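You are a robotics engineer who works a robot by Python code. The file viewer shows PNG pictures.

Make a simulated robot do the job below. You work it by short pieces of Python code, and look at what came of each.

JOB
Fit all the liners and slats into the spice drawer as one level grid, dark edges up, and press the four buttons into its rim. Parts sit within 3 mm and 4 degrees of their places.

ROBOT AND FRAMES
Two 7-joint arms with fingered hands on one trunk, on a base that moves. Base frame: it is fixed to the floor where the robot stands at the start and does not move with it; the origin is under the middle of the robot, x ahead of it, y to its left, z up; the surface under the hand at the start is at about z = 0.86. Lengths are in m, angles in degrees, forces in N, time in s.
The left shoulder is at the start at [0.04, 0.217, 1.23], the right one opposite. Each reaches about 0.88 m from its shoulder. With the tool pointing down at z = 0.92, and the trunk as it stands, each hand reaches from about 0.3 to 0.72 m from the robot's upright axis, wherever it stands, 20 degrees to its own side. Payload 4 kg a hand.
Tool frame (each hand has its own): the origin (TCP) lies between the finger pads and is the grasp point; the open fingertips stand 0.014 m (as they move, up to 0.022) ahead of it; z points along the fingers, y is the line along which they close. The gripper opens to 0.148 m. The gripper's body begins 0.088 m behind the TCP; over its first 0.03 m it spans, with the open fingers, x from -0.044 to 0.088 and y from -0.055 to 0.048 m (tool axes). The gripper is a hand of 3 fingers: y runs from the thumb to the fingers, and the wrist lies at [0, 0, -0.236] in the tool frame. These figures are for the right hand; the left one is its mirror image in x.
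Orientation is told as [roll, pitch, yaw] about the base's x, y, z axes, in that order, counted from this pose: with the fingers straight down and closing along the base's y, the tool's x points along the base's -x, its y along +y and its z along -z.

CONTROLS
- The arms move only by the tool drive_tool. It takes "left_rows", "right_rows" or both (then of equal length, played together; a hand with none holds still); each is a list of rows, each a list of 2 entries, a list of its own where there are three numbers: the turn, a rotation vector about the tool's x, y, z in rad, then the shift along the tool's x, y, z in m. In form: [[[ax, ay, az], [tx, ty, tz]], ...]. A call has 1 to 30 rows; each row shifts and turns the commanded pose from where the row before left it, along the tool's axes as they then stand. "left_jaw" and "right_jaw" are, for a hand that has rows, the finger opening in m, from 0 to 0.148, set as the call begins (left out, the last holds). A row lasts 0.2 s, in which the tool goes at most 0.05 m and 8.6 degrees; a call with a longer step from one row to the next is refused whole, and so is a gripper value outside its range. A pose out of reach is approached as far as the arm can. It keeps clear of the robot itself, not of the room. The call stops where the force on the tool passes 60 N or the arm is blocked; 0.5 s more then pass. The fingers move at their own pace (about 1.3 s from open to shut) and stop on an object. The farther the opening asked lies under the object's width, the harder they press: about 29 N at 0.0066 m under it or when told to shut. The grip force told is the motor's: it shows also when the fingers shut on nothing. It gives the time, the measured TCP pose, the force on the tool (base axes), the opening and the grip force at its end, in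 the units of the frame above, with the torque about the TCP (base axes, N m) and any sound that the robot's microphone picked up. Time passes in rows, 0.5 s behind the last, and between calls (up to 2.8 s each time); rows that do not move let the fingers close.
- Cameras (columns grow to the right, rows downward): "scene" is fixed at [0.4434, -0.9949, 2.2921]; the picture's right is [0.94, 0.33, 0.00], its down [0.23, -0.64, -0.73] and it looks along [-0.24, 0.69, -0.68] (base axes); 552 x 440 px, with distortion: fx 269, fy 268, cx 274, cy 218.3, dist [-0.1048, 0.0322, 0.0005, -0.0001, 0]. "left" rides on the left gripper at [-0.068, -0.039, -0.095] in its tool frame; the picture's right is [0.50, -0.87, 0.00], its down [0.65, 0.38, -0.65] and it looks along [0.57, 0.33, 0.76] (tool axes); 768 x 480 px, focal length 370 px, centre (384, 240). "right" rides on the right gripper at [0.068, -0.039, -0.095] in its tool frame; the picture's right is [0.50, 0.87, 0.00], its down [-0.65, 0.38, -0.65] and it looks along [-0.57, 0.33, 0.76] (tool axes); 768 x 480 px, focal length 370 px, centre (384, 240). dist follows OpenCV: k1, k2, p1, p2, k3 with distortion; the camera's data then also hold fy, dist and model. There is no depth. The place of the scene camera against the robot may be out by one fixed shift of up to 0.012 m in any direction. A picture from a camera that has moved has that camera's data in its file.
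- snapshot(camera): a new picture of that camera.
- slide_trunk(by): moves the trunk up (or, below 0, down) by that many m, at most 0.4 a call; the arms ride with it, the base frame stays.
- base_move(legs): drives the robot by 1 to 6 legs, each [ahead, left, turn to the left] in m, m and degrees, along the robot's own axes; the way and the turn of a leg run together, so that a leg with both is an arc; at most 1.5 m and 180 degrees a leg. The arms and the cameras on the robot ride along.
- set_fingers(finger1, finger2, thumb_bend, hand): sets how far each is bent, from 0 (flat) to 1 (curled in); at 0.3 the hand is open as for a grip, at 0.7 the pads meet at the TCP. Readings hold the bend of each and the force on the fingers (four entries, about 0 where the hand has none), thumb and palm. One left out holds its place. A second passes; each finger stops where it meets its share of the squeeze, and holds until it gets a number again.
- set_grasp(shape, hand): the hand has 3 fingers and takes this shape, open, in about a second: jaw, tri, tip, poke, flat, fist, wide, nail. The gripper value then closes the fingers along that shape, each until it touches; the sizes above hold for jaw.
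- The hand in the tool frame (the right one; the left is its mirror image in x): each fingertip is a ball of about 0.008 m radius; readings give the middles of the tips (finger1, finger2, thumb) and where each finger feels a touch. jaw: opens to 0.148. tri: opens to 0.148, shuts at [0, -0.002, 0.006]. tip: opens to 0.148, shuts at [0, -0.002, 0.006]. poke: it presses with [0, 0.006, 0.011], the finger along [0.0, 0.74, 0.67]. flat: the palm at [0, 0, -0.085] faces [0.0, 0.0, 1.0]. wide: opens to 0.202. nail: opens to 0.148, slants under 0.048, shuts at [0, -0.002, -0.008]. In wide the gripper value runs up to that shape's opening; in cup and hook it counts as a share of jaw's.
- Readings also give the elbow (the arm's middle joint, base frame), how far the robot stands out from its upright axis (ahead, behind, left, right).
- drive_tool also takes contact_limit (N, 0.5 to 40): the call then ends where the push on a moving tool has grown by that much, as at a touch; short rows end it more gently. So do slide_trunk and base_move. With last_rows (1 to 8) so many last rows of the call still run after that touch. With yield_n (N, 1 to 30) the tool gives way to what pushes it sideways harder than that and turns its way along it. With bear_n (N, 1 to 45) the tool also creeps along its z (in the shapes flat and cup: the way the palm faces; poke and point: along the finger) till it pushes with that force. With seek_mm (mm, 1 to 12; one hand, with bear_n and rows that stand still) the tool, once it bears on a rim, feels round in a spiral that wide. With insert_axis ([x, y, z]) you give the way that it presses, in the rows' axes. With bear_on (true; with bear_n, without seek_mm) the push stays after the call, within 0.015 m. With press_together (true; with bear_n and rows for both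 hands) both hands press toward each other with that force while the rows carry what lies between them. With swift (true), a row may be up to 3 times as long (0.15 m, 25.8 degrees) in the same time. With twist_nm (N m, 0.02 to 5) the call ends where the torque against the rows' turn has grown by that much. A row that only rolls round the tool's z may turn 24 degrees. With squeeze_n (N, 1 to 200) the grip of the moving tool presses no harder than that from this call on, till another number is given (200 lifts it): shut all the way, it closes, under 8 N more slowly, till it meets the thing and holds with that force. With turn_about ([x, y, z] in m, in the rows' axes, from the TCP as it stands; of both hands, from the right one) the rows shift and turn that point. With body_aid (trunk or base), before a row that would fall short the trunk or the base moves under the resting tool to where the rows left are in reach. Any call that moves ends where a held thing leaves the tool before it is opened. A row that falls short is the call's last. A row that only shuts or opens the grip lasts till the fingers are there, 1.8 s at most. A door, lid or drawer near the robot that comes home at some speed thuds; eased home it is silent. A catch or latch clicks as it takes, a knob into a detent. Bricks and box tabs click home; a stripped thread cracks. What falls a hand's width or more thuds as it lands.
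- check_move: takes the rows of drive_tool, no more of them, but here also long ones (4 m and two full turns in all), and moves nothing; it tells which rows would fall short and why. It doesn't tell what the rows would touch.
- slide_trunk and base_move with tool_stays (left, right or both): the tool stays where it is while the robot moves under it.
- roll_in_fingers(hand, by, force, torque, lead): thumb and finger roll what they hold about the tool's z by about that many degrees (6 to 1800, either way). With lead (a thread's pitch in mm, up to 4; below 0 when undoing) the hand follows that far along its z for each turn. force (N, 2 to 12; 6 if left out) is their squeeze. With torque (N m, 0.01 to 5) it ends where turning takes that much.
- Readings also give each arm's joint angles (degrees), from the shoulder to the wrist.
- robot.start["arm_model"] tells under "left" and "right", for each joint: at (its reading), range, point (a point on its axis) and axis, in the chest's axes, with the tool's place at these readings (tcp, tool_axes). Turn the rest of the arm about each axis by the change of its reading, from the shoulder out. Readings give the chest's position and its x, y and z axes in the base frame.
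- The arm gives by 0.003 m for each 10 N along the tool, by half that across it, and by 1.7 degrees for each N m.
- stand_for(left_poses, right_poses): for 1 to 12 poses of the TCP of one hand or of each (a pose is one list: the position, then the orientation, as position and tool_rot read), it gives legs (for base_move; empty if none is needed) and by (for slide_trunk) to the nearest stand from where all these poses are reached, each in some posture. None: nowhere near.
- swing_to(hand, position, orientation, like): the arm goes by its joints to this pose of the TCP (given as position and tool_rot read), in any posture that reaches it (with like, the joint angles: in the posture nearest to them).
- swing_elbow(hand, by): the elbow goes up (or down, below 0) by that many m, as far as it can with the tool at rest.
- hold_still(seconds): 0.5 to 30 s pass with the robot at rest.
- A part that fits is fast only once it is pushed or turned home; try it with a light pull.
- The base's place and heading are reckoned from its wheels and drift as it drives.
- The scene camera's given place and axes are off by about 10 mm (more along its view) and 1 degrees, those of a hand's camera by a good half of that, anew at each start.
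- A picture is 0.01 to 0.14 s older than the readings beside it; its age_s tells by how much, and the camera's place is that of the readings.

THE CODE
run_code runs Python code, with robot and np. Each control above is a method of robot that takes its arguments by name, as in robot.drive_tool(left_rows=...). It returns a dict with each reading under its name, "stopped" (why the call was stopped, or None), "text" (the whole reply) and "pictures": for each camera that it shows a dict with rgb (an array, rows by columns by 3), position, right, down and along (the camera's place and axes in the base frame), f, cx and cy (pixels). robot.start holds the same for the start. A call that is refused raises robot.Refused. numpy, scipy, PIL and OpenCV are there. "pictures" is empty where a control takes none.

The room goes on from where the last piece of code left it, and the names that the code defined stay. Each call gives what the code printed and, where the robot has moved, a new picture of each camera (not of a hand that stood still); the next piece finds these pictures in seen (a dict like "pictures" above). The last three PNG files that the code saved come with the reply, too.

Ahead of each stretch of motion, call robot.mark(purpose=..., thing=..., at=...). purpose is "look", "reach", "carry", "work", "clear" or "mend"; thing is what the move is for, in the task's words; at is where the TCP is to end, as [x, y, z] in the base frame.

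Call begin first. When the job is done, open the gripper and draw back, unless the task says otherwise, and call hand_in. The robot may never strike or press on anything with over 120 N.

Request:
begin()

```text
The code runs in /workdir/runs/start0.
time_s: 0.0
left_position: [0.4218, 0.1669, 1.1066]
left_tool_rot: [-0.1, 0.0, 0.0]
left_force: [-0.5, 0.8, 1.0]
left_torque: [0.01, -0.01, -0.01]
left_grip_width: 0.1478
left_gripper_force: 0.0
left_shape: jaw
left_bend: [0.3, 0.3, 0.3]
left_finger forces: [0.0, 0.1, 0.0, 0.0, 0.0, 0.0]
left_fingertips: [[-0.0714, 0.0418, 0.0062], [0.0713, 0.0413, 0.0055], [-0.0003, -0.0821, 0.0066]]
left_joint angles: [101.0, 40.0, -81.8, 116.8, -118.8, 123.8, -54.6]
left_elbow: [0.3321, 0.43, 1.2913]
right_position: [0.4523, -0.2613, 1.171]
right_tool_rot: [0.1, 0.0, 0.0]
right_force: [1.0, 0.7, -0.4]
right_torque: [0.02, -0.03, 0.0]
right_grip_width: 0.1479
right_gripper_force: 0.2
right_shape: jaw
right_bend: [0.3, 0.3, 0.3]
right_finger forces: [0.0, 0.0, 0.0, 0.0, 0.1, 0.0]
right_fingertips: [[0.0713, 0.0405, 0.0054], [-0.0706, 0.0409, 0.0056], [0.0003, -0.0822, 0.0065]]
right_joint angles: [114.5, 49.0, -90.9, 104.6, -116.0, 128.7, 101.5]
right_elbow: [0.2804, -0.4726, 1.3384]
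trunk travel left (down, up): [-0.4, 0.106]
robot x, y, heading: [0.0025, 0.0009, 0.2]
stands out: [0.535, 0.276, 0.495, 0.54]
chest position: [0.0061, -0.0007, 1.2284]
chest axes: [[1.0, 0.0, -0.0044], [0.0, 1.0, 0.0004], [0.0044, -0.0004, 1.0]]
at 0 s; pictures: scene, right, left
```

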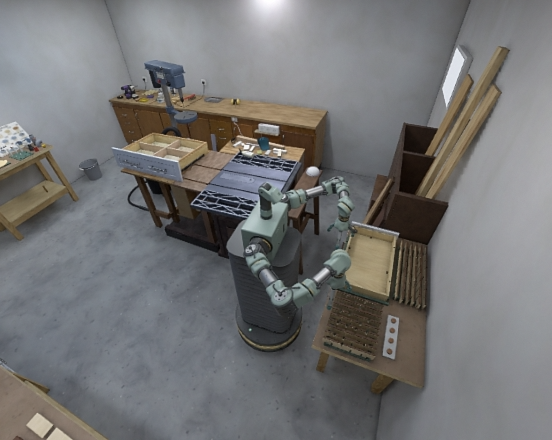

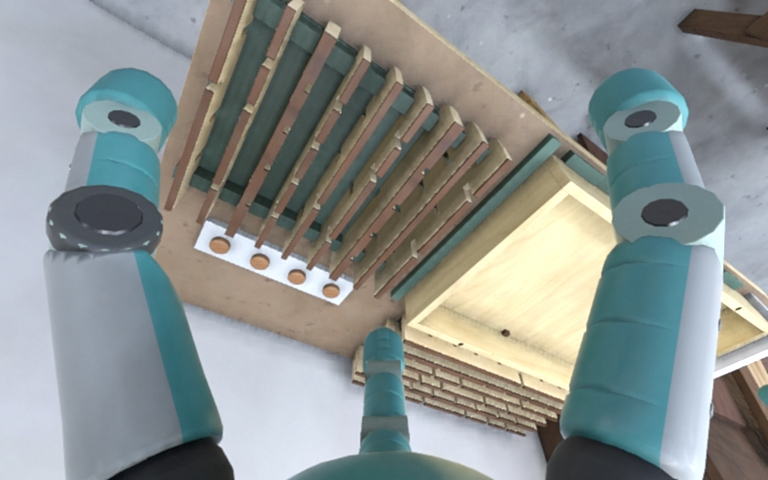

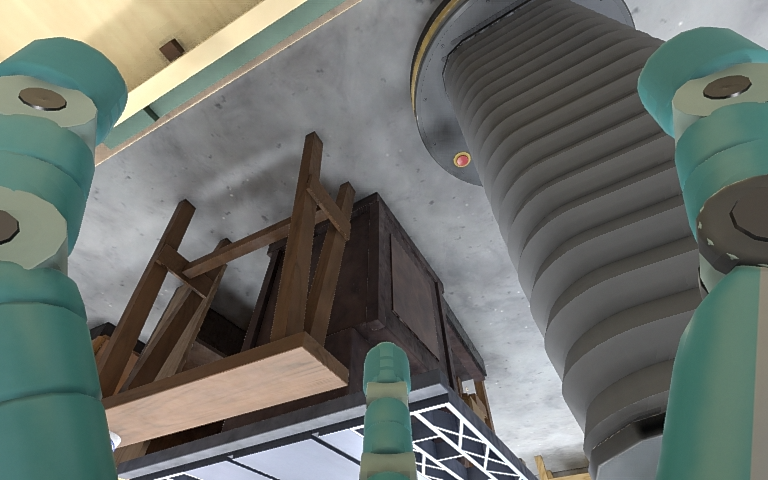

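```python
import numpy as np, cv2, json
from PIL import Image
print(robot.start.keys())
P=robot.start['pictures']
for k,v in P.items():
    print(k,{a:(b if a!='rgb' else b.shape) for a,b in v.items()})
print(robot.start['arm_model'])
def crop(rgb,x0,y0,x1,y1,s,name):
    im=Image.fromarray(rgb).crop((x0,y0,x1,y1)).resize((int((x1-x0)*s),int((y1-y0)*s)),Image.BICUBIC); im.save(name)
crop(P['scene']['rgb'],290,190,450,400,6,'s.png')
crop(P['right']['rgb'],140,0,560,330,3.3,'r1.png')
crop(P['right']['rgb'],340,120,768,460,3.3,'r2.png')
```

```text
dict_keys(['stopped', 'text', 'time_s', 'left_position', 'left_tool_rot', 'left_force', 'left_torque', 'left_grip_width', 'left_gripper_force', 'left_shape', 'left_bend', 'left_finger forces', 'left_fingertips', 'left_joint angles', 'left_elbow', 'right_position', 'right_tool_rot', 'right_force', 'right_torque', 'right_grip_width', 'right_gripper_force', 'right_shape', 'right_bend', 'right_finger forces', 'right_fingertips', 'right_joint angles', 'right_elbow', 'trunk travel left (down, up)', 'robot x, y, heading', 'stands out', 'chest position', 'chest axes', 'pictures', 'arm_model'])
scene {'position': array([ 0.4434, -0.9949,  2.2921]), 'right': array([0.9425, 0.3341, 0.    ]), 'down': array([ 0.2278, -0.6426, -0.7316]), 'along': array([-0.2444,  0.6895, -0.6817]), 'f': 269.0, 'cx': 274.0, 'cy': 218.3, 'fy': 268.0, 'dist': array([-1.048e-01,  3.220e-02,  5.000e-04, -1.000e-04,  0.000e+00]), 'model': 'radial', 'age_s': 0.088, 'rgb': (440, 552, 3)}
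right {'position': array([ 0.3853, -0.3012,  1.2674]), 'right': array([-0.5007,  0.8657,  0.0015]), 'down': array([0.6559, 0.3783, 0.6532]), 'along': array([ 0.5649,  0.328 , -0.7572]), 'f': 369.5, 'cx': 384.0, 'cy': 240.0, 'age_s': 0.024, 'rgb': (480, 768, 3)}
left {'position': array([0.4874, 0.1276, 1.2005]), 'right': array([-0.4994, -0.8663, -0.0012]), 'down': array([-0.6553,  0.3769,  0.6546]), 'along': array([-0.5666,  0.3277, -0.756 ]), 'f': 369.5, 'cx': 384.0, 'cy': 240.0, 'age_s': 0.048, 'rgb': (480, 768, 3)}
{'left': {'at': [100.99, 40.05, -81.8, 116.78, -118.77, 123.81, -54.56], 'range': [[-66.0, 170.0], [-23.0, 147.0], [-147.0, 147.0], [2.0, 144.0], [-164.0, 164.0], [-164.0, 164.0], [-172.0, 172.0]], 'point': [[0.0346, 0.1469, 0.0009], [0.0346, 0.217, 0.0009], [0.1169, 0.2875, 0.0172], [0.3268, 0.4293, 0.0632], [0.3723, 0.3504, 0.0858], [0.4091, 0.1679, 0.1177], [0.4095, 0.1679, 0.0627]], 'axis': [[0.0, -1.0, 0.0004], [-0.1948, 0.0004, 0.9808], [-0.7508, -0.6435, -0.1489], [0.2829, -0.1096, -0.9529], [-0.1945, 0.9663, -0.1688], [0.4977, 0.7059, 0.504], [-0.0079, 0.0002, 1.0]], 'slides': [False, False, False, False, False, False, False], 'tcp': [0.4109, 0.1678, -0.118], 'tool_axes': [[-1.0, -0.0005, -0.0079], [-0.0005, 1.0, -0.0002], [0.0079, -0.0002, -1.0]]}, 'right': {'at': [114.48, 49.04, -90.86, 104.59, -116.03, 128.73, 101.5], 'range': [[-66.0, 170.0], [-23.0, 147.0], [-147.0, 147.0], [2.0, 144.0], [-164.0, 164.0], [-164.0, 164.0], [-172.0, 172.0]], 'point': [[0.0346, -0.146, 0.001], [0.0346, -0.2161, 0.0011], [0.0999, -0.2988, 0.0311], [0.2729, -0.4722, 0.1104], [0.3417, -0.4159, 0.1405], [0.4399, -0.2601, 0.1826], [0.4403, -0.2601, 0.1276]], 'axis': [[0.0, -1.0, 0.0004], [0.4183, -0.0003, -0.9083], [0.5954, -0.7551, 0.2745], [-0.408, 0.0102, 0.9129], [0.5198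, 0.8246, 0.2231], [-0.1689, 0.8487, -0.5012], [0.0075, 0.0003, -1.0]], 'slides': [False, False, False, False, False, False, False], 'tcp': [0.4416, -0.2601, -0.053], 'tool_axes': [[-1.0, -0.0001, -0.0075], [-0.0001, 1.0, 0.0002], [0.0075, 0.0003, -1.0]]}}
at 0 s; pictures: s.png, r1.png, r2.png
```

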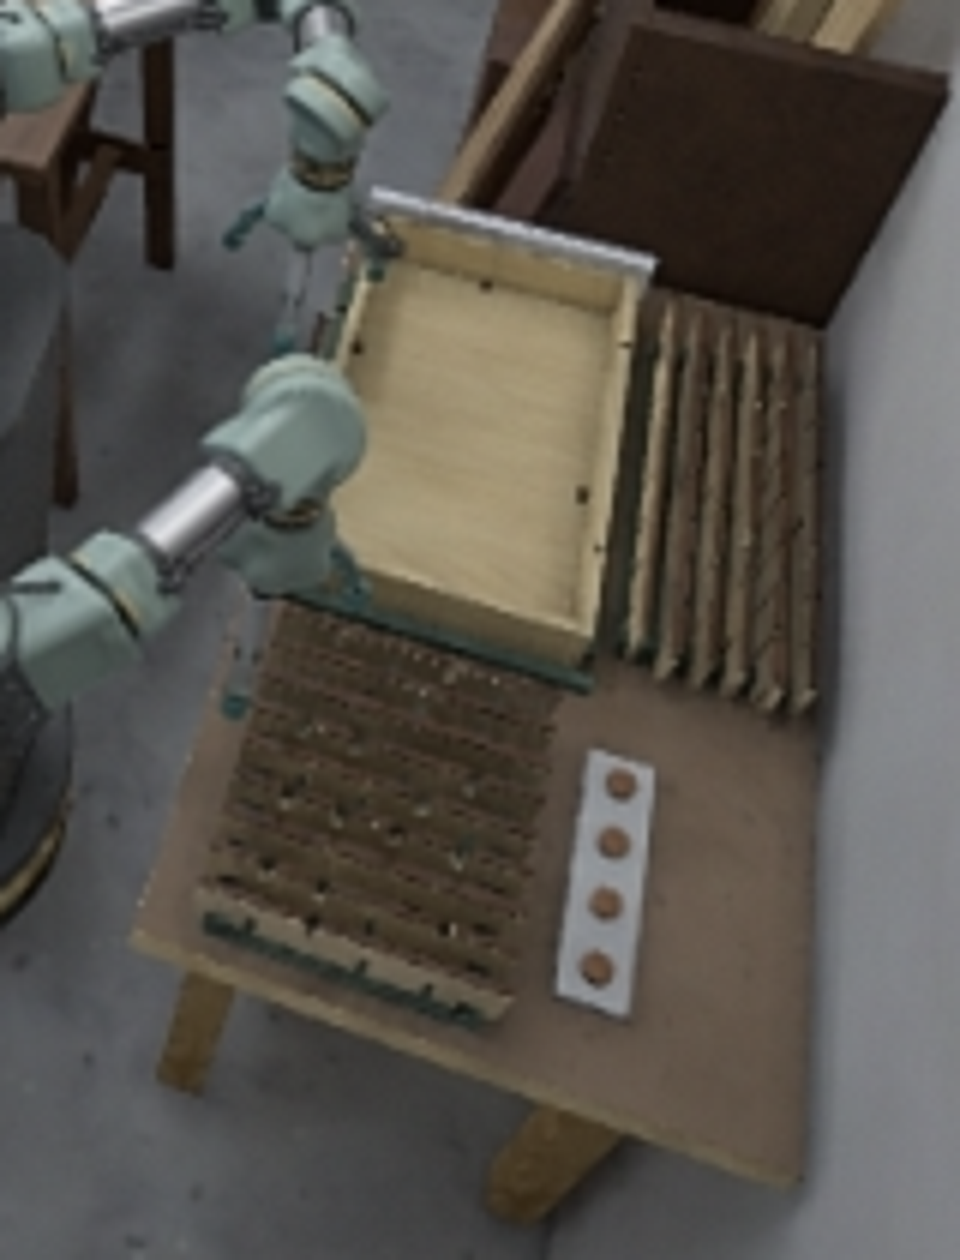

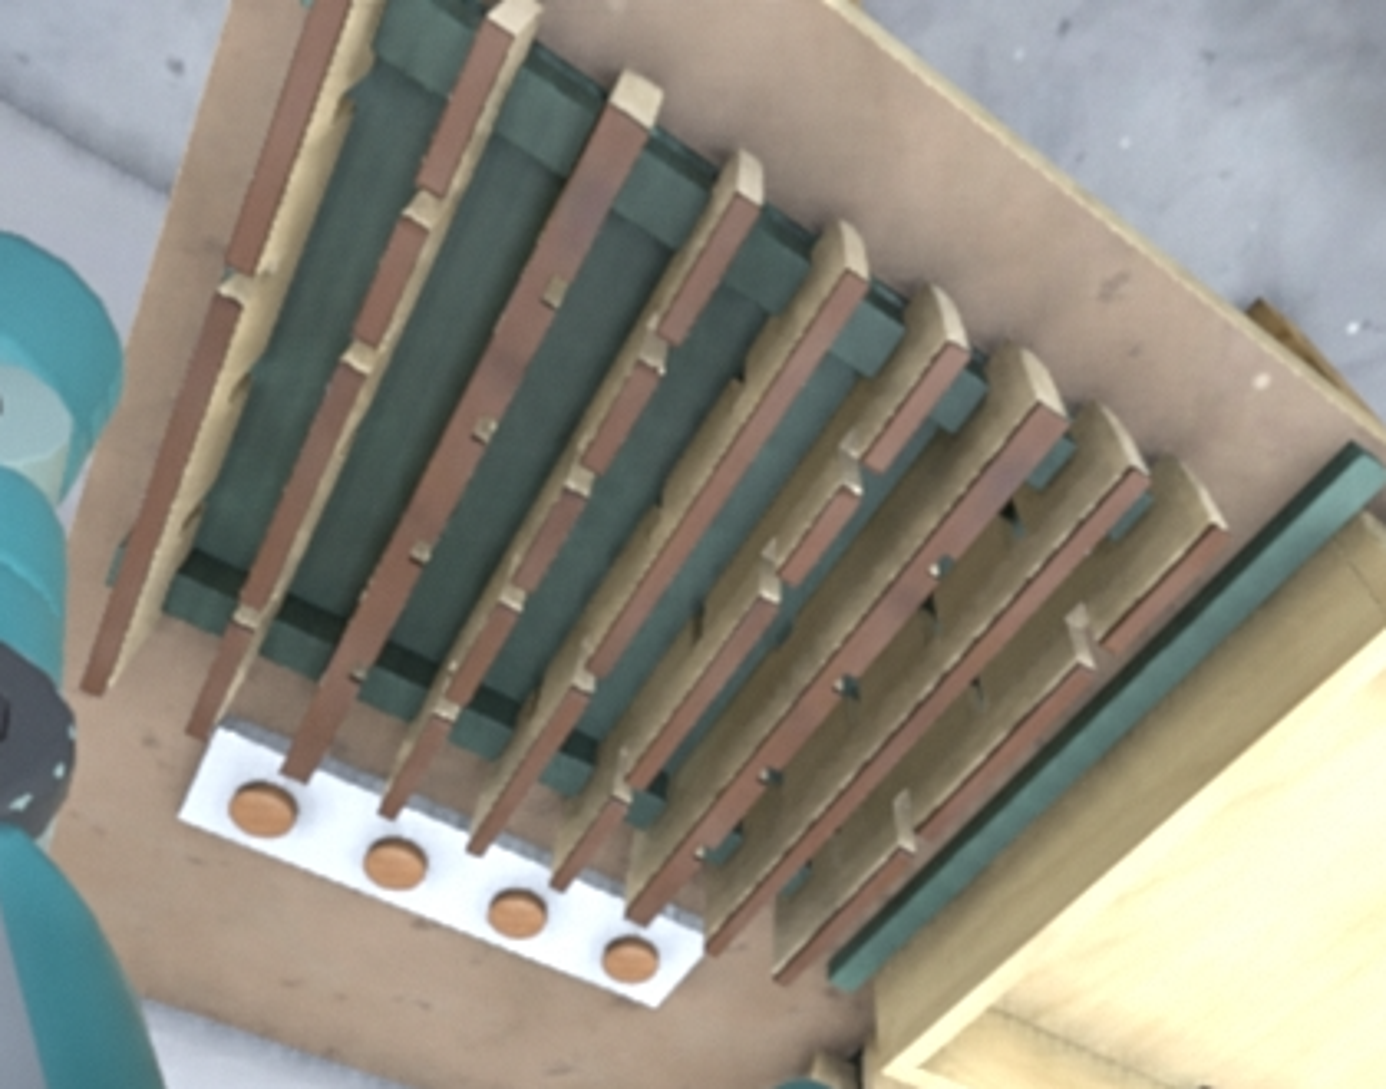

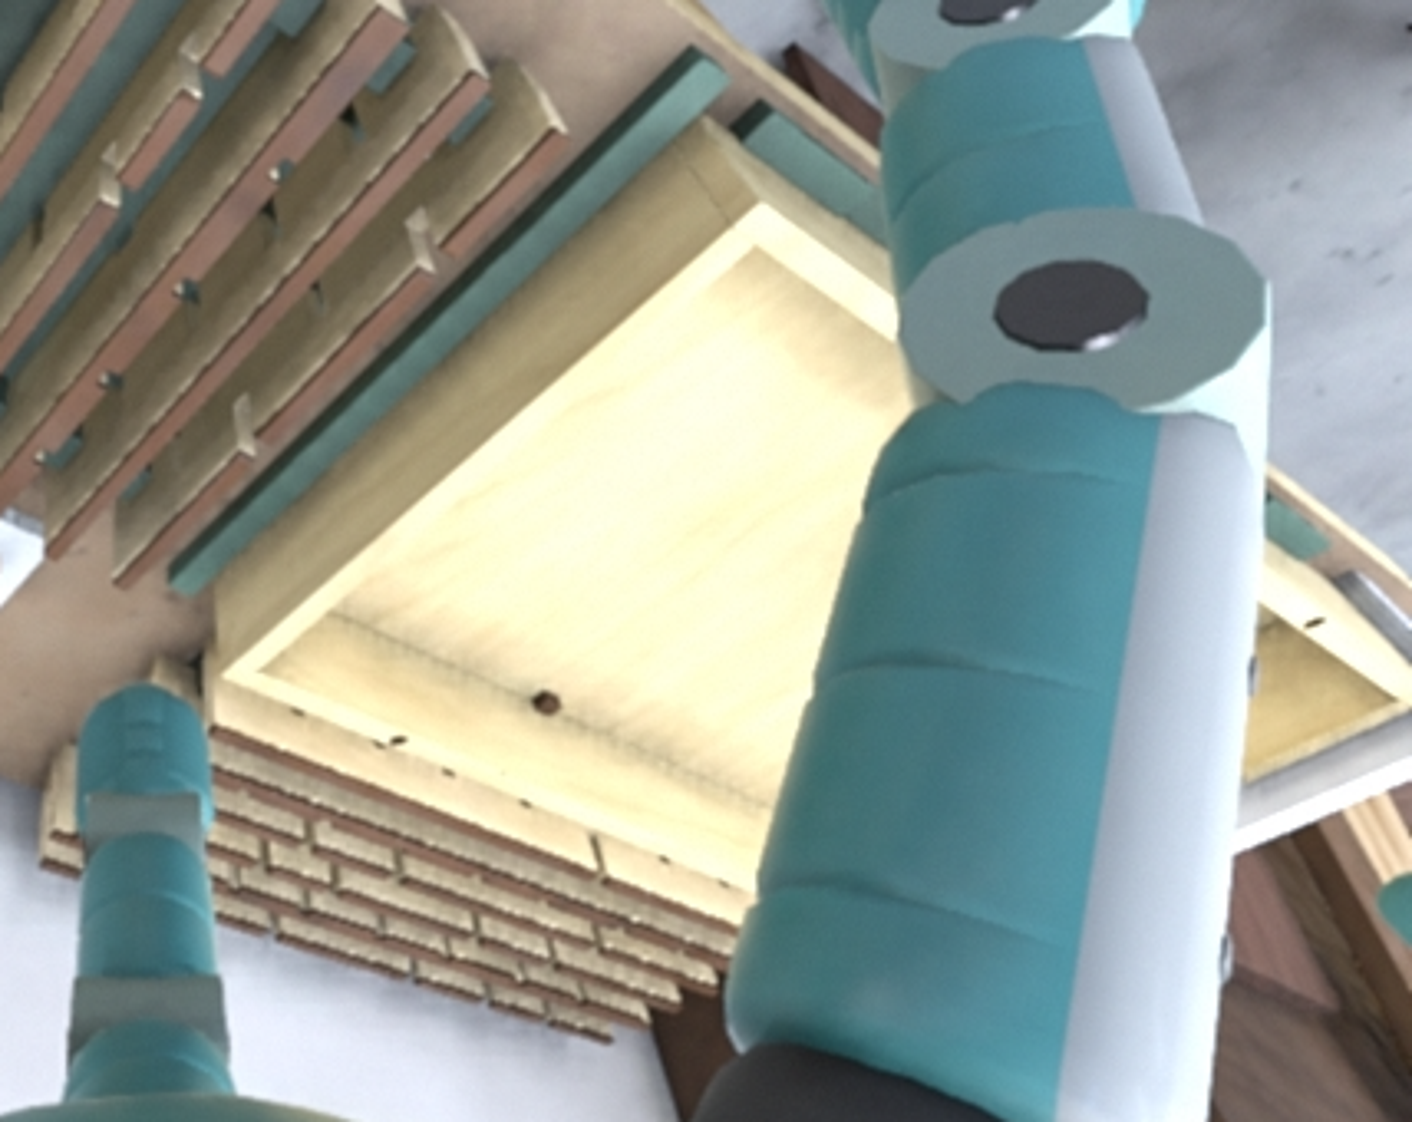

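```python
import numpy as np, cv2, pickle, os
from PIL import Image, ImageDraw
from scipy.spatial.transform import Rotation as Rot
def camR(c): return np.array([c['right'],c['down'],c['along']]).T
def proj(c,X):
    X=np.asarray(X,float); q=(X-c['position'])@camR(c)
    x=q[...,0]/q[...,2]; y=q[...,1]/q[...,2]
    if 'dist' in c:
        k1,k2,p1,p2,k3=c['dist']; r2=x*x+y*y; f=1+k1*r2+k2*r2**2+k3*r2**3
        x,y=x*f+2*p1*x*y+p2*(r2+2*x*x), y*f+p1*(r2+2*y*y)+2*p2*x*y
    return np.stack([c['cx']+c['f']*x, c['cy']+c.get('fy',c['f'])*y],-1)
def ray(c,u,v):
    x=(u-c['cx'])/c['f']; y=(v-c['cy'])/c.get('fy',c['f'])
    if 'dist' in c:
        K=np.array([[c['f'],0,c['cx']],[0,c['fy'],c['cy']],[0,0,1]])
        x,y=cv2.undistortPoints(np.array([[[u,v]]],float),K,np.array(c['dist']))[0,0]
    d=camR(c)@np.array([x,y,1.]); return d/np.linalg.norm(d)
def hit(c,u,v,z,ax=2):
    d=ray(c,u,v); p=np.array(c['position']); return p+d*(z-p[ax])/d[ax]
def tri(obs):
    A=np.zeros((3,3)); b=np.zeros(3)
    for c,u,v in obs:
        d=ray(c,u,v); M=np.eye(3)-np.outer(d,d); A+=M; b+=M@c['position']
    X=np.linalg.solve(A,b); return X,[np.round(proj(c,X)-[u,v],1) for c,u,v in obs]
def ortho(c,z,x0,x1,y0,y1,res,name,grid=0.05):
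    # picture: up=+x, left=+y
    xs=np.arange(x1,x0,-res); ys=np.arange(y1,y0,-res)
    Y,X=np.meshgrid(ys,xs); W=np.stack([X,Y,np.full_like(X,z)],-1)
    uv=proj(c,W).astype(np.float32)
    im=cv2.remap(c['rgb'],uv[...,0],uv[...,1],cv2.INTER_CUBIC)
    I=Image.fromarray(im); d=ImageDraw.Draw(I)
    if grid:
        for gx in np.arange(np.ceil(x0/grid)*grid,x1,grid):
            r=(x1-gx)/res; d.line([(0,r),(12,r)],fill=(255,0,0)); d.text((14,r-5),'%.2f'%gx,fill=(255,0,0))
            for gy in np.arange(np.ceil(y0/grid)*grid,y1,grid):
                cc=(y1-gy)/res; d.line([(cc-3,r),(cc+3,r)],fill=(255,0,0)); d.line([(cc,r-3),(cc,r+3)],fill=(255,0,0))
        for gy in np.arange(np.ceil(y0/grid)*grid,y1,grid):
            cc=(y1-gy)/res; d.text((cc-12,2),'%.2f'%gy,fill=(255,0,0))
    if name: I.save(name)
    return im
S0=P['scene']; R0=P['right']; L0=P['left']
# buttons
sb=[(596,968),(604,903),(613,843),(620,784)]
rb=[(263,808),(395,863),(517,914),(630,960)]
for a,b in zip(sb,rb):
    print(tri([(S0,290+a[0]/6-.5,190+a[1]/6-.5),(R0,140+b[0]/3.3-.5,b[1]/3.3-.5)]))
# drawer corner
print(tri([(S0,290+592/6-.5,190+637/6-.5),(R0,340+222/3.3-.5,120+677/3.3-.5)]))
print(tri([(S0,290+582/6-.5,190+494/6-.5),(R0,340+545/3.3-.5,120+702/3.3-.5)]))
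print(tri([(S0,290+599/6-.5,190+548/6-.5),(R0,340+398/3.3-.5,120+740/3.3-.5)]))
print(tri([(S0,290+512/6-.5,190+995/6-.5),(R0,140+92/3.3-.5,692/3.3-.5)]))
ortho(S0,0.92,0.3,1.0,-0.7,0.35,0.0008,'o1.png');
ortho(R0,0.92,0.3,1.0,-0.7,0.35,0.0008,'o2.png');
```

```text
(array([ 0.83113038, -0.32146214,  0.85967728]), [array([-1.7,  1.8]), array([3.8, 7.9])])
(array([ 0.83632508, -0.25868301,  0.85748371]), [array([-1.5,  1.9]), array([3.8, 7.2])])
(array([ 0.84403295, -0.1949723 ,  0.85267166]), [array([-1.1,  1.8]), array([3.8, 6.2])])
(array([ 0.84972451, -0.13050552,  0.84933534]), [array([-0.9,  1.9]), array([3.9, 5.5])])
(array([ 0.80525364, -0.0064338 ,  0.8992936 ]), [array([-0.2,  1.5]), array([4. , 3.7])])
(array([0.80696498, 0.2337163 , 0.82558824]), [array([0.2, 1.1]), array([3.4, 1.8])])
(array([0.81033291, 0.11026015, 0.89285783]), [array([0.1, 1.4]), array([4. , 2.7])])
(array([ 0.75071134, -0.38772357,  0.91010399]), [array([-1.8,  1.4]), array([3.8, 9. ])])
at 0 s; pictures: o1.png, o2.png
```

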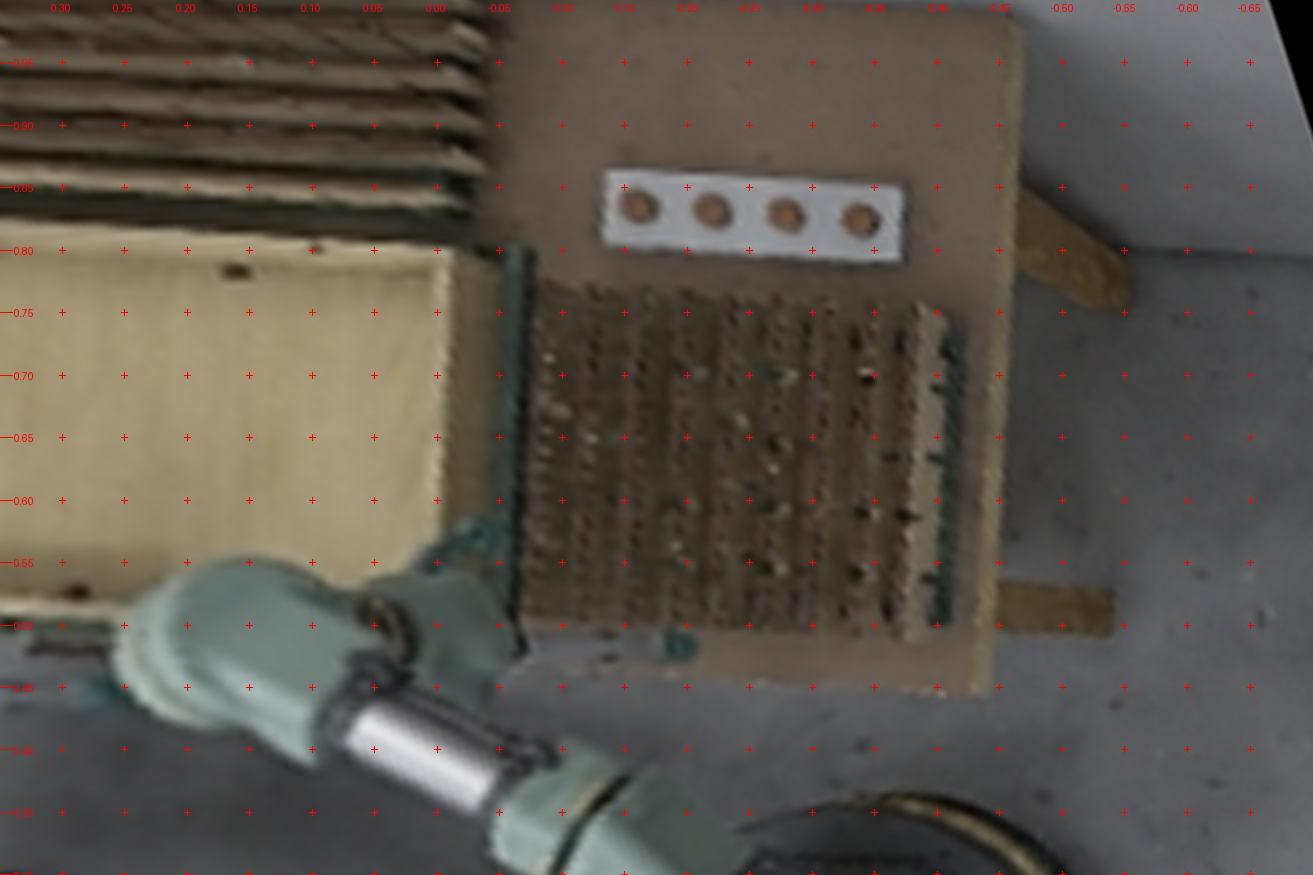

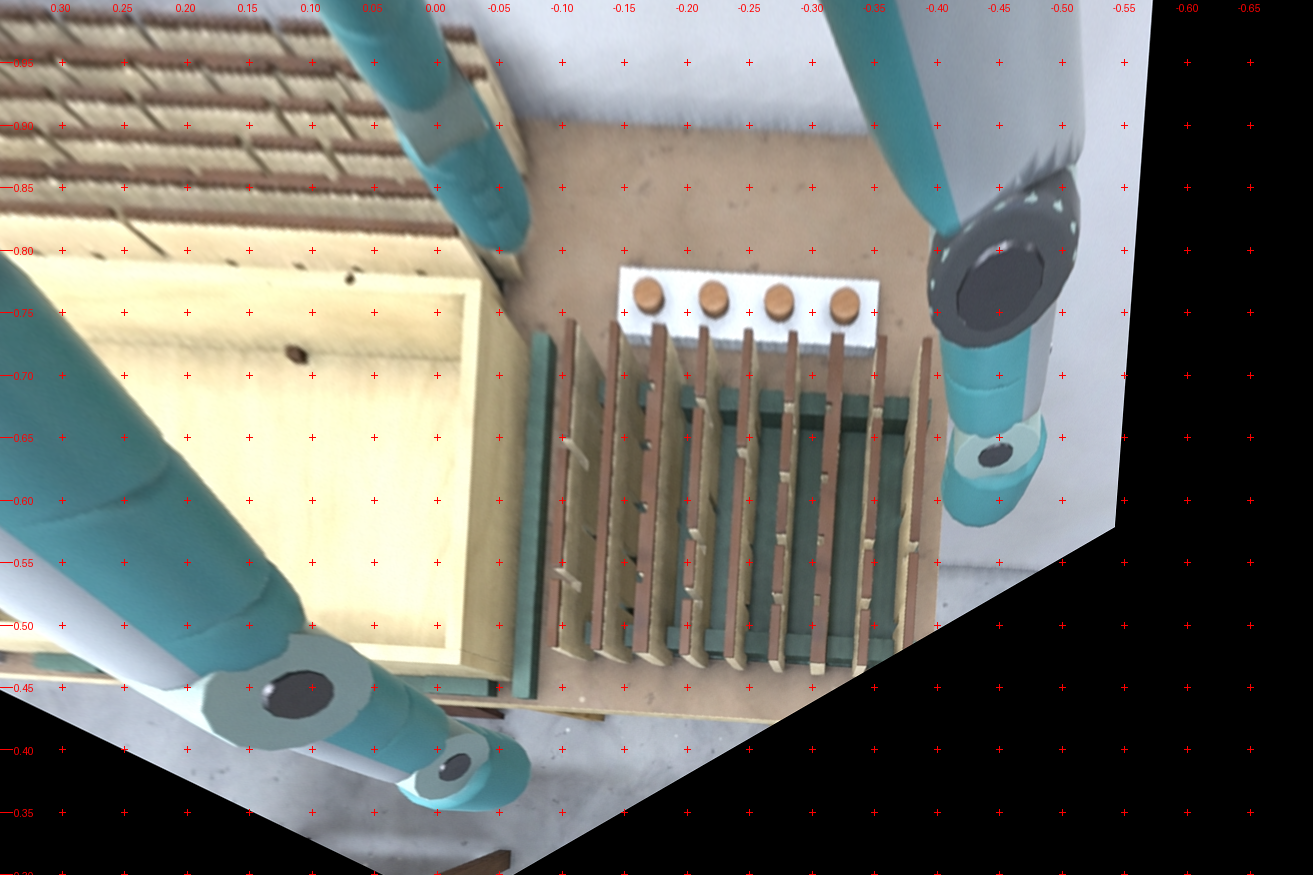

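```python
crop(S0['rgb'],200,110,470,410,4.5,'s.png')
ortho(S0,0.90,0.3,1.1,-0.55,0.7,0.0009,'o1.png');
ortho(R0,0.90,0.3,1.1,-0.55,0.7,0.0009,'o2.png');
print(robot.start['text'])
```

```text
time_s: 0.0
left_position: [0.4218, 0.1669, 1.1066]
left_tool_rot: [-0.1, 0.0, 0.0]
left_force: [-0.5, 0.8, 1.0]
left_torque: [0.01, -0.01, -0.01]
left_grip_width: 0.1478
left_gripper_force: 0.0
left_shape: jaw
left_bend: [0.3, 0.3, 0.3]
left_finger forces: [0.0, 0.1, 0.0, 0.0, 0.0, 0.0]
left_fingertips: [[-0.0714, 0.0418, 0.0062], [0.0713, 0.0413, 0.0055], [-0.0003, -0.0821, 0.0066]]
left_joint angles: [101.0, 40.0, -81.8, 116.8, -118.8, 123.8, -54.6]
left_elbow: [0.3321, 0.43, 1.2913]
right_position: [0.4523, -0.2613, 1.171]
right_tool_rot: [0.1, 0.0, 0.0]
right_force: [1.0, 0.7, -0.4]
right_torque: [0.02, -0.03, 0.0]
right_grip_width: 0.1479
right_gripper_force: 0.2
right_shape: jaw
right_bend: [0.3, 0.3, 0.3]
right_finger forces: [0.0, 0.0, 0.0, 0.0, 0.1, 0.0]
right_fingertips: [[0.0713, 0.0405, 0.0054], [-0.0706, 0.0409, 0.0056], [0.0003, -0.0822, 0.0065]]
right_joint angles: [114.5, 49.0, -90.9, 104.6, -116.0, 128.7, 101.5]
right_elbow: [0.2804, -0.4726, 1.3384]
trunk travel left (down, up): [-0.4, 0.106]
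robot x, y, heading: [0.0025, 0.0009, 0.2]
stands out: [0.535, 0.276, 0.495, 0.54]
chest position: [0.0061, -0.0007, 1.2284]
chest axes: [[1.0, 0.0, -0.0044], [0.0, 1.0, 0.0004], [0.0044, -0.0004, 1.0]]
at 0 s; pictures: s.png, o1.png, o2.png
```

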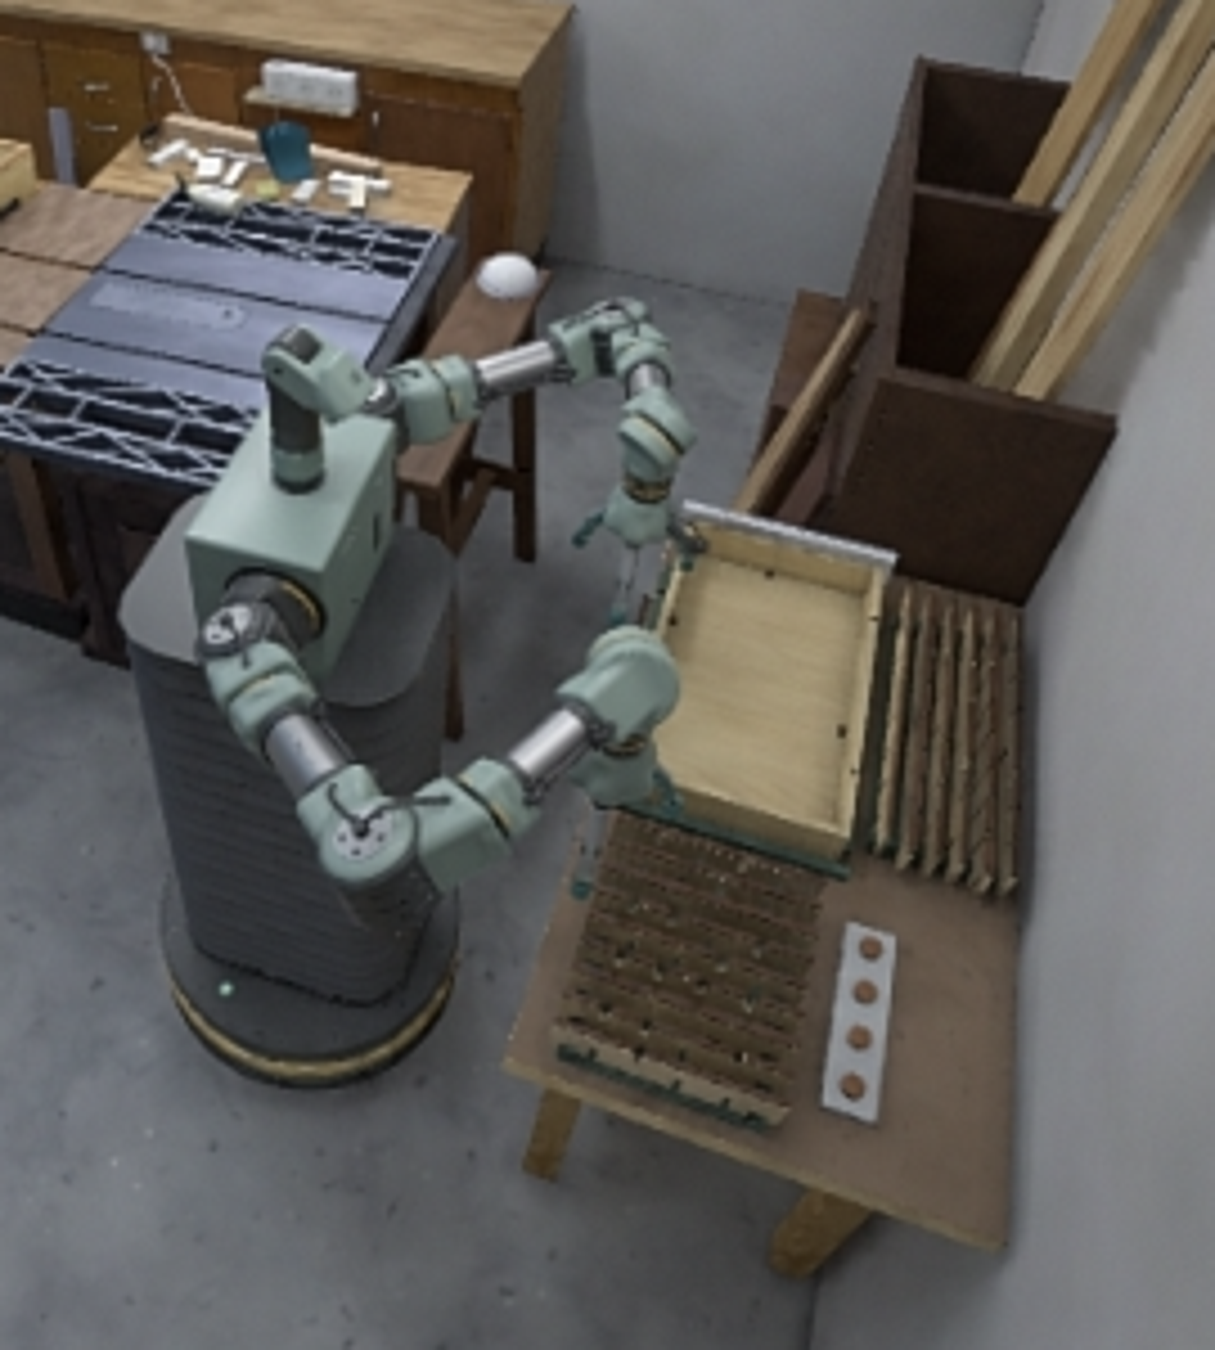

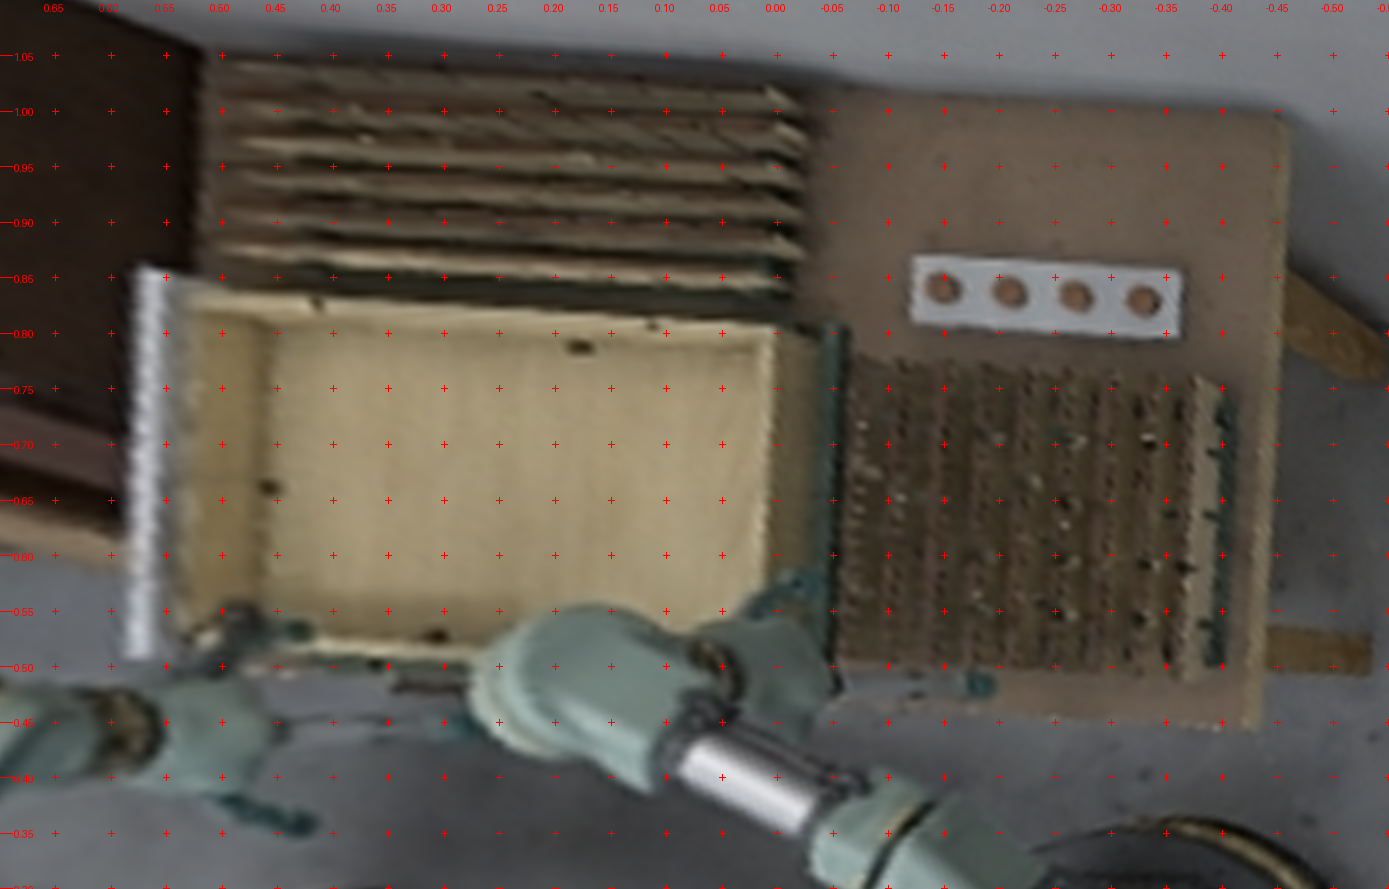

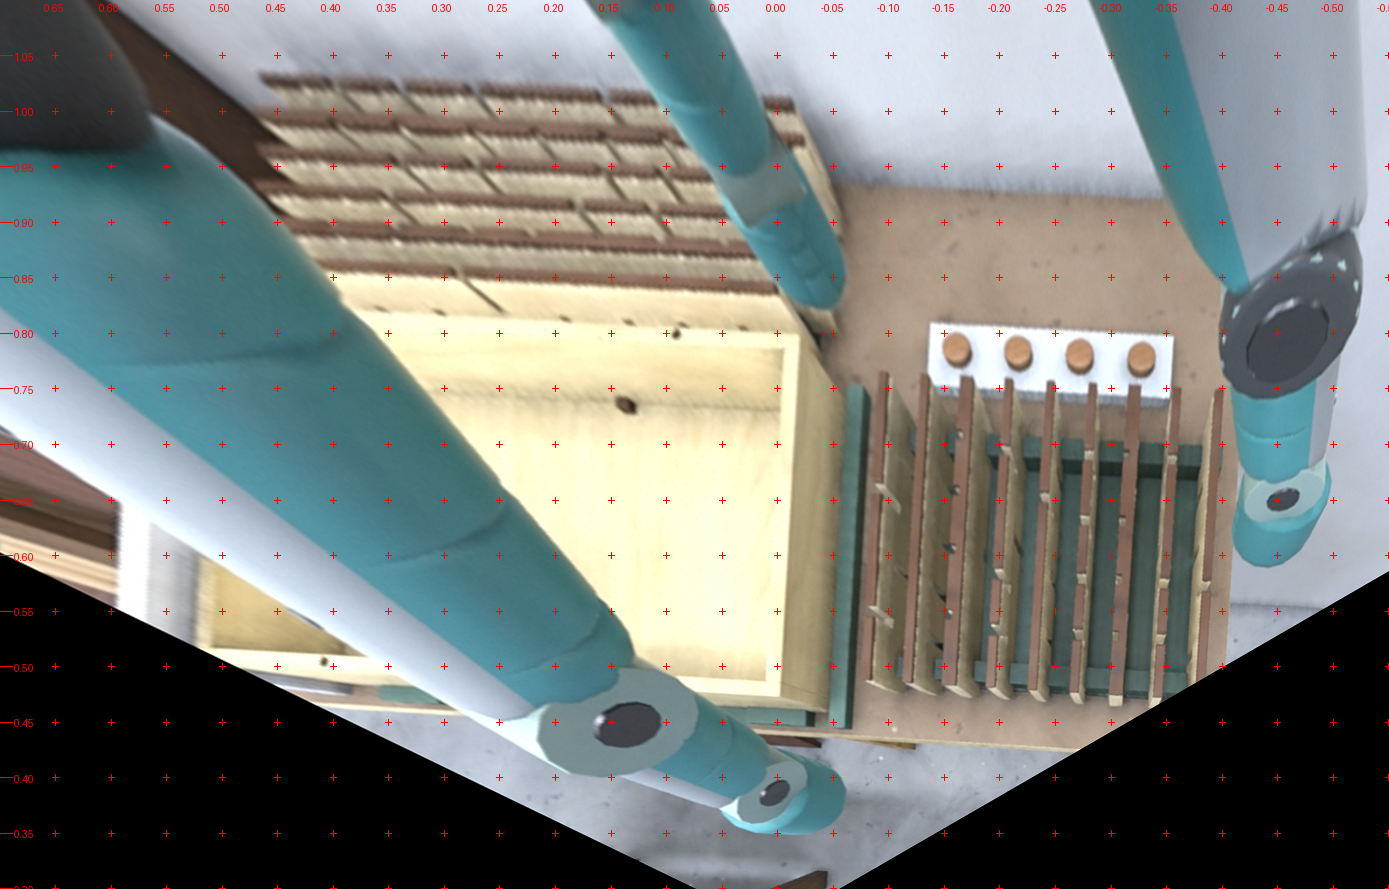

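```python
def overlay(c,polys,name,s=2,box=None,pts=None):
    rgb=c['rgb']; 
    if box is None: box=(0,0,rgb.shape[1],rgb.shape[0])
    I=Image.fromarray(rgb).crop(box).resize((int((box[2]-box[0])*s),int((box[3]-box[1])*s)),Image.BICUBIC); d=ImageDraw.Draw(I)
    for pl,col in polys:
        pl=np.asarray(pl,float)
        for a,b in zip(pl[:-1],pl[1:]):
            seg=a+(b-a)*np.linspace(0,1,12)[:,None]
            dep=(seg-c['position'])@c['along']
            seg=seg[dep>0.02]
            if len(seg)<2: continue
            uv=(proj(c,seg)+.5-np.array(box[:2]))*s
            d.line([tuple(p) for p in uv],fill=col)
    if pts is not None:
        for p in pts:
            u,v=(proj(c,p)+.5-np.array(box[:2]))*s; d.line([(u-4,v),(u+4,v)],fill=(255,0,255)); d.line([(u,v-4),(u,v+4)],fill=(255,0,255))
    I.save(name)
def rect(x0,x1,y0,y1,z): return [[x0,y0,z],[x1,y0,z],[x1,y1,z],[x0,y1,z],[x0,y0,z]]
def circ(x,y,r,z): t=np.linspace(0,2*np.pi,40); return np.stack([x+r*np.cos(t),y+r*np.sin(t),0*t+z],1)
polys=[(circ(0,0,0.276,0.1),(255,0,0)),(rect(-.2,.2,-.2,.2,0.15),(0,255,0)),(rect(-.2,.2,-.2,.2,0.86),(255,255,0)),(rect(-.2,.2,-.2,.2,1.05),(0,255,255))]
overlay(S0,polys,'a.png',5,(200,160,400,380))
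overlay(L0,polys,'b.png',1.7)
for L,Rr in [([[1.02,0.23,0.91,0,0,-90]],None),([[0.99,0.23,0.91,0,0,-90],[0.51,0.25,0.91,0,0,-90]],[[0.61,-0.39,0.91,0,0,0],[0.65,0.5,0.91,0,0,0]])]:
    try:
        r=robot.stand_for(left_poses=L,right_poses=Rr) if Rr else robot.stand_for(left_poses=L)
        print(r['text'] if r else r)
    except Exception as e: print(e)
```

```text
legs: None
by: None
legs: None
by: None
at 0 s; pictures: scene, a.png, b.png
```

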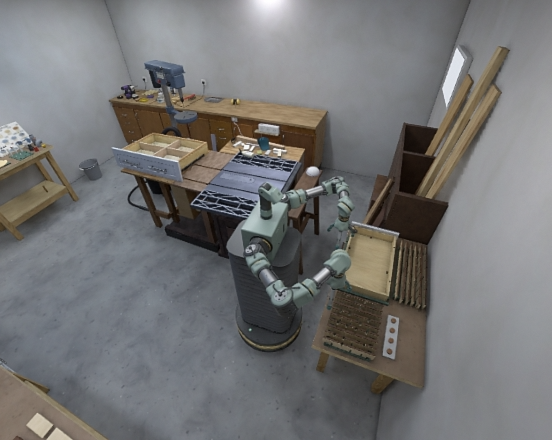

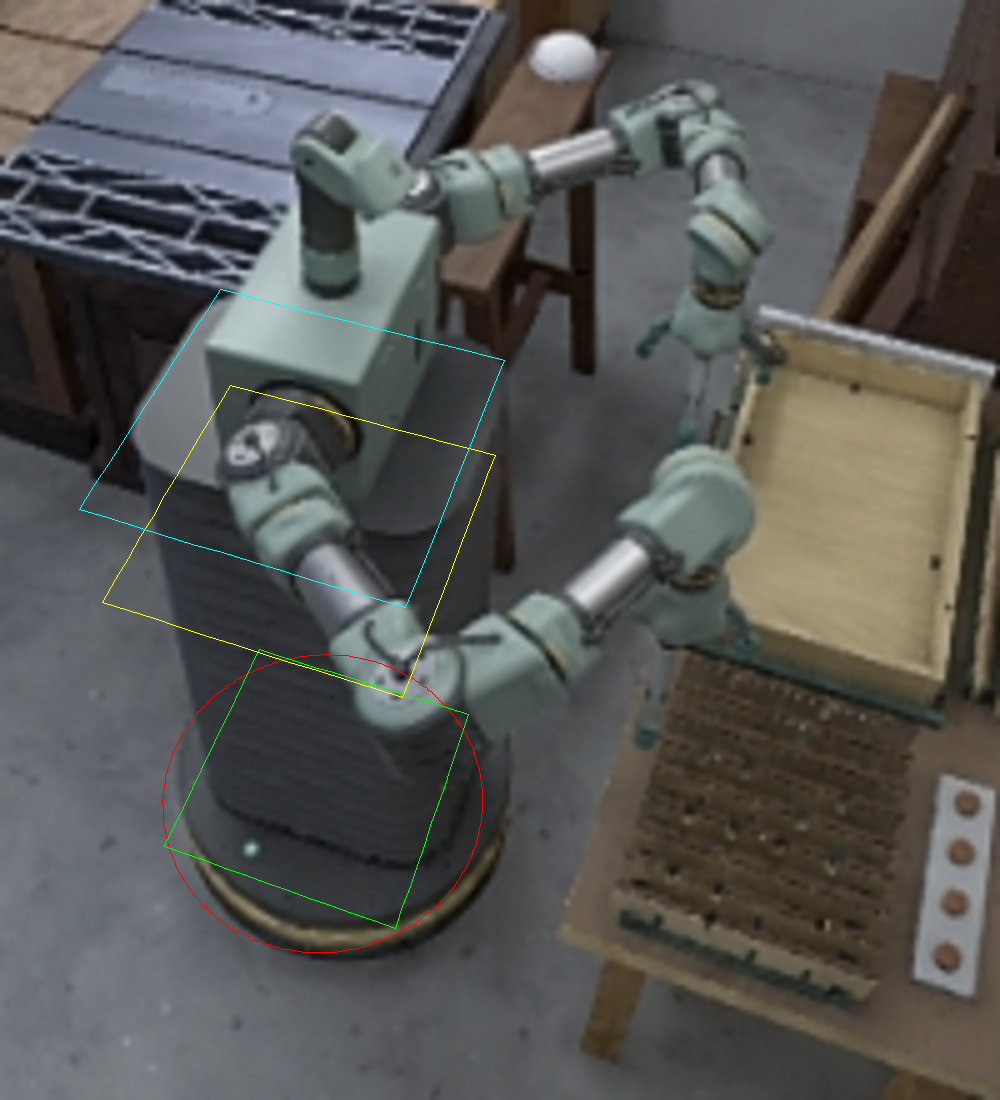

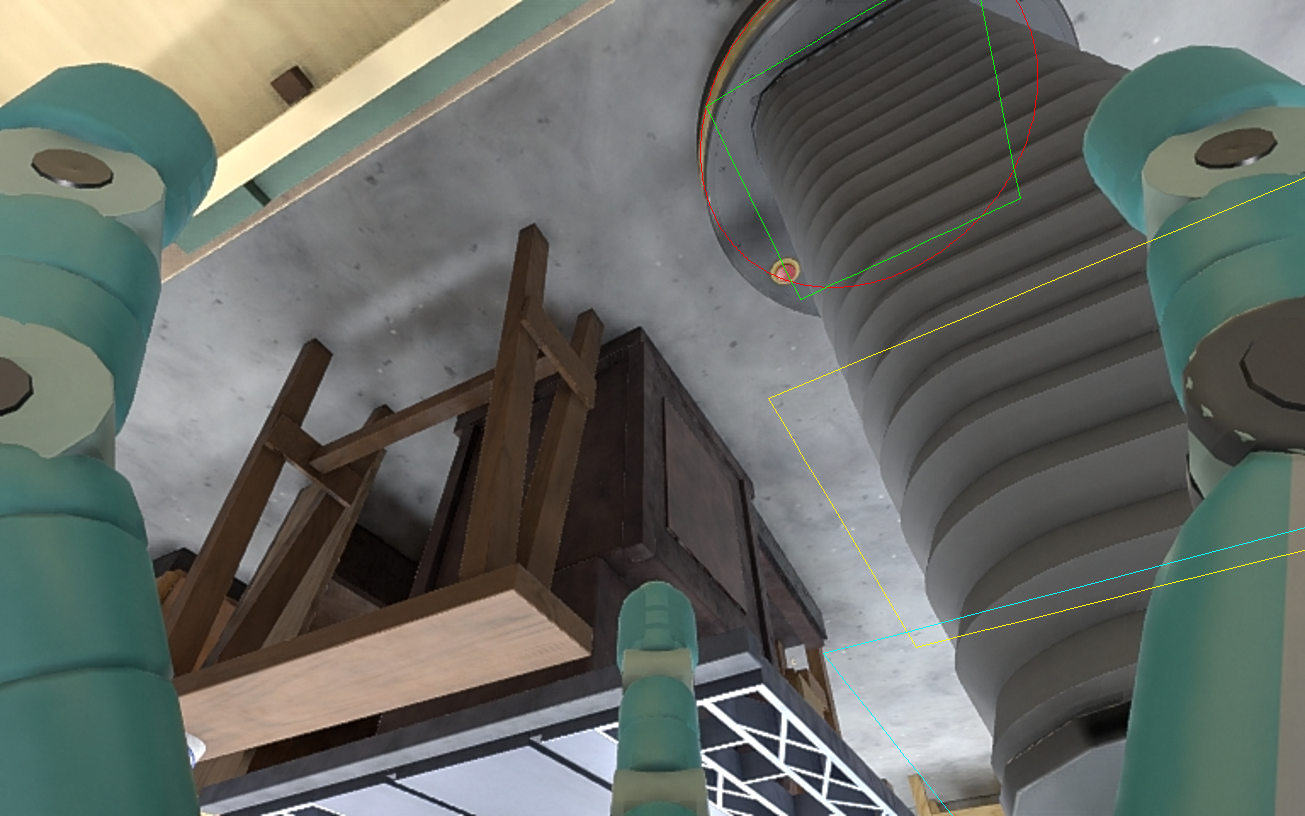

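```python
from scipy.optimize import least_squares
AM=robot.start['arm_model']
R00=np.diag([-1.,1,-1])
def Rtool(rpy): return Rot.from_euler('xyz',rpy,degrees=True).as_matrix()@R00
def rpy_of(R): return Rot.from_matrix(R@R00.T).as_euler('xyz',degrees=True)
def rodr(a,t):
    a=np.asarray(a)/np.linalg.norm(a); K=np.array([[0,-a[2],a[1]],[a[2],0,-a[0]],[-a[1],a[0],0]])
    return np.eye(3)+np.sin(t)*K+(1-np.cos(t))*K@K
def fk(h,q,full=False):
    m=AM[h]; R=np.eye(3); t=np.zeros(3); pts=[]; axs=[]
    for i in range(7):
        p=np.array(m['point'][i]); pts.append(R@p+t); axs.append(R@np.array(m['axis'][i]))
        Ri=rodr(m['axis'][i],np.radians(q[i]-m['at'][i]))
        t=t+R@(p-Ri@p); R=R@Ri
    p=R@np.array(m['tcp'])+t; Rt=R@np.array(m['tool_axes']).T
    return (p,Rt,pts,axs) if full else (p,Rt)
st=robot.start
Cp=np.array(st['chest position']); Ca=np.array(st['chest axes']).T
for h in ('left','right'):
    p,R=fk(h,st[h+'_joint angles']); print(Cp+Ca@p, rpy_of(Ca@R), st[h+'_position'],st[h+'_tool_rot'])
for L in [[[0.8,0.23,0.91,0,0,-90]],[[0.9,0.23,0.91,0,0,-90]],[[0.95,0.23,0.91,0,0,-90]],[[0.98,0.23,0.91,0,0,-90]],[[1.02,0.23,0.91,0,-20,-90]]]:
    r=robot.stand_for(left_poses=L); print(L,r['legs'],r['by'])
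    r=robot.stand_for(right_poses=L); print('   R',r['legs'],r['by'])
```

```text
[0.41652769 0.16683874 1.10869486] [ 0.02759216 -0.24874837 -0.07966799] [0.4218, 0.1669, 1.1066] [-0.1, 0.0, 0.0]
[ 0.44744514 -0.26053613  1.17329632] [ 0.01352597 -0.16802031  0.06194675] [0.4523, -0.2613, 1.171] [0.1, 0.0, 0.0]
[[0.8, 0.23, 0.91, 0, 0, -90]] [[0.15, 0.0, 0.0], [0.0, 0.0, -30.0]] 0.0
   R [[0.15, 0.075, 0.0], [0.0, 0.0, 60.0]] 0.0
[[0.9, 0.23, 0.91, 0, 0, -90]] [[0.15, 0.15, 0.0], [0.0, 0.0, -60.0]] -0.1
   R [[0.15, 0.225, 0.0], [0.0, 0.0, 60.0]] -0.1
[[0.95, 0.23, 0.91, 0, 0, -90]] [[0.15, 0.15, 0.0], [0.0, 0.0, -60.0]] -0.1
   R [[0.15, 0.225, 0.0], [0.0, 0.0, 60.0]] -0.1
[[0.98, 0.23, 0.91, 0, 0, -90]] None None
   R None None
[[1.02, 0.23, 0.91, 0, -20, -90]] None None
   R None None
at 0 s; pictures: scene
```

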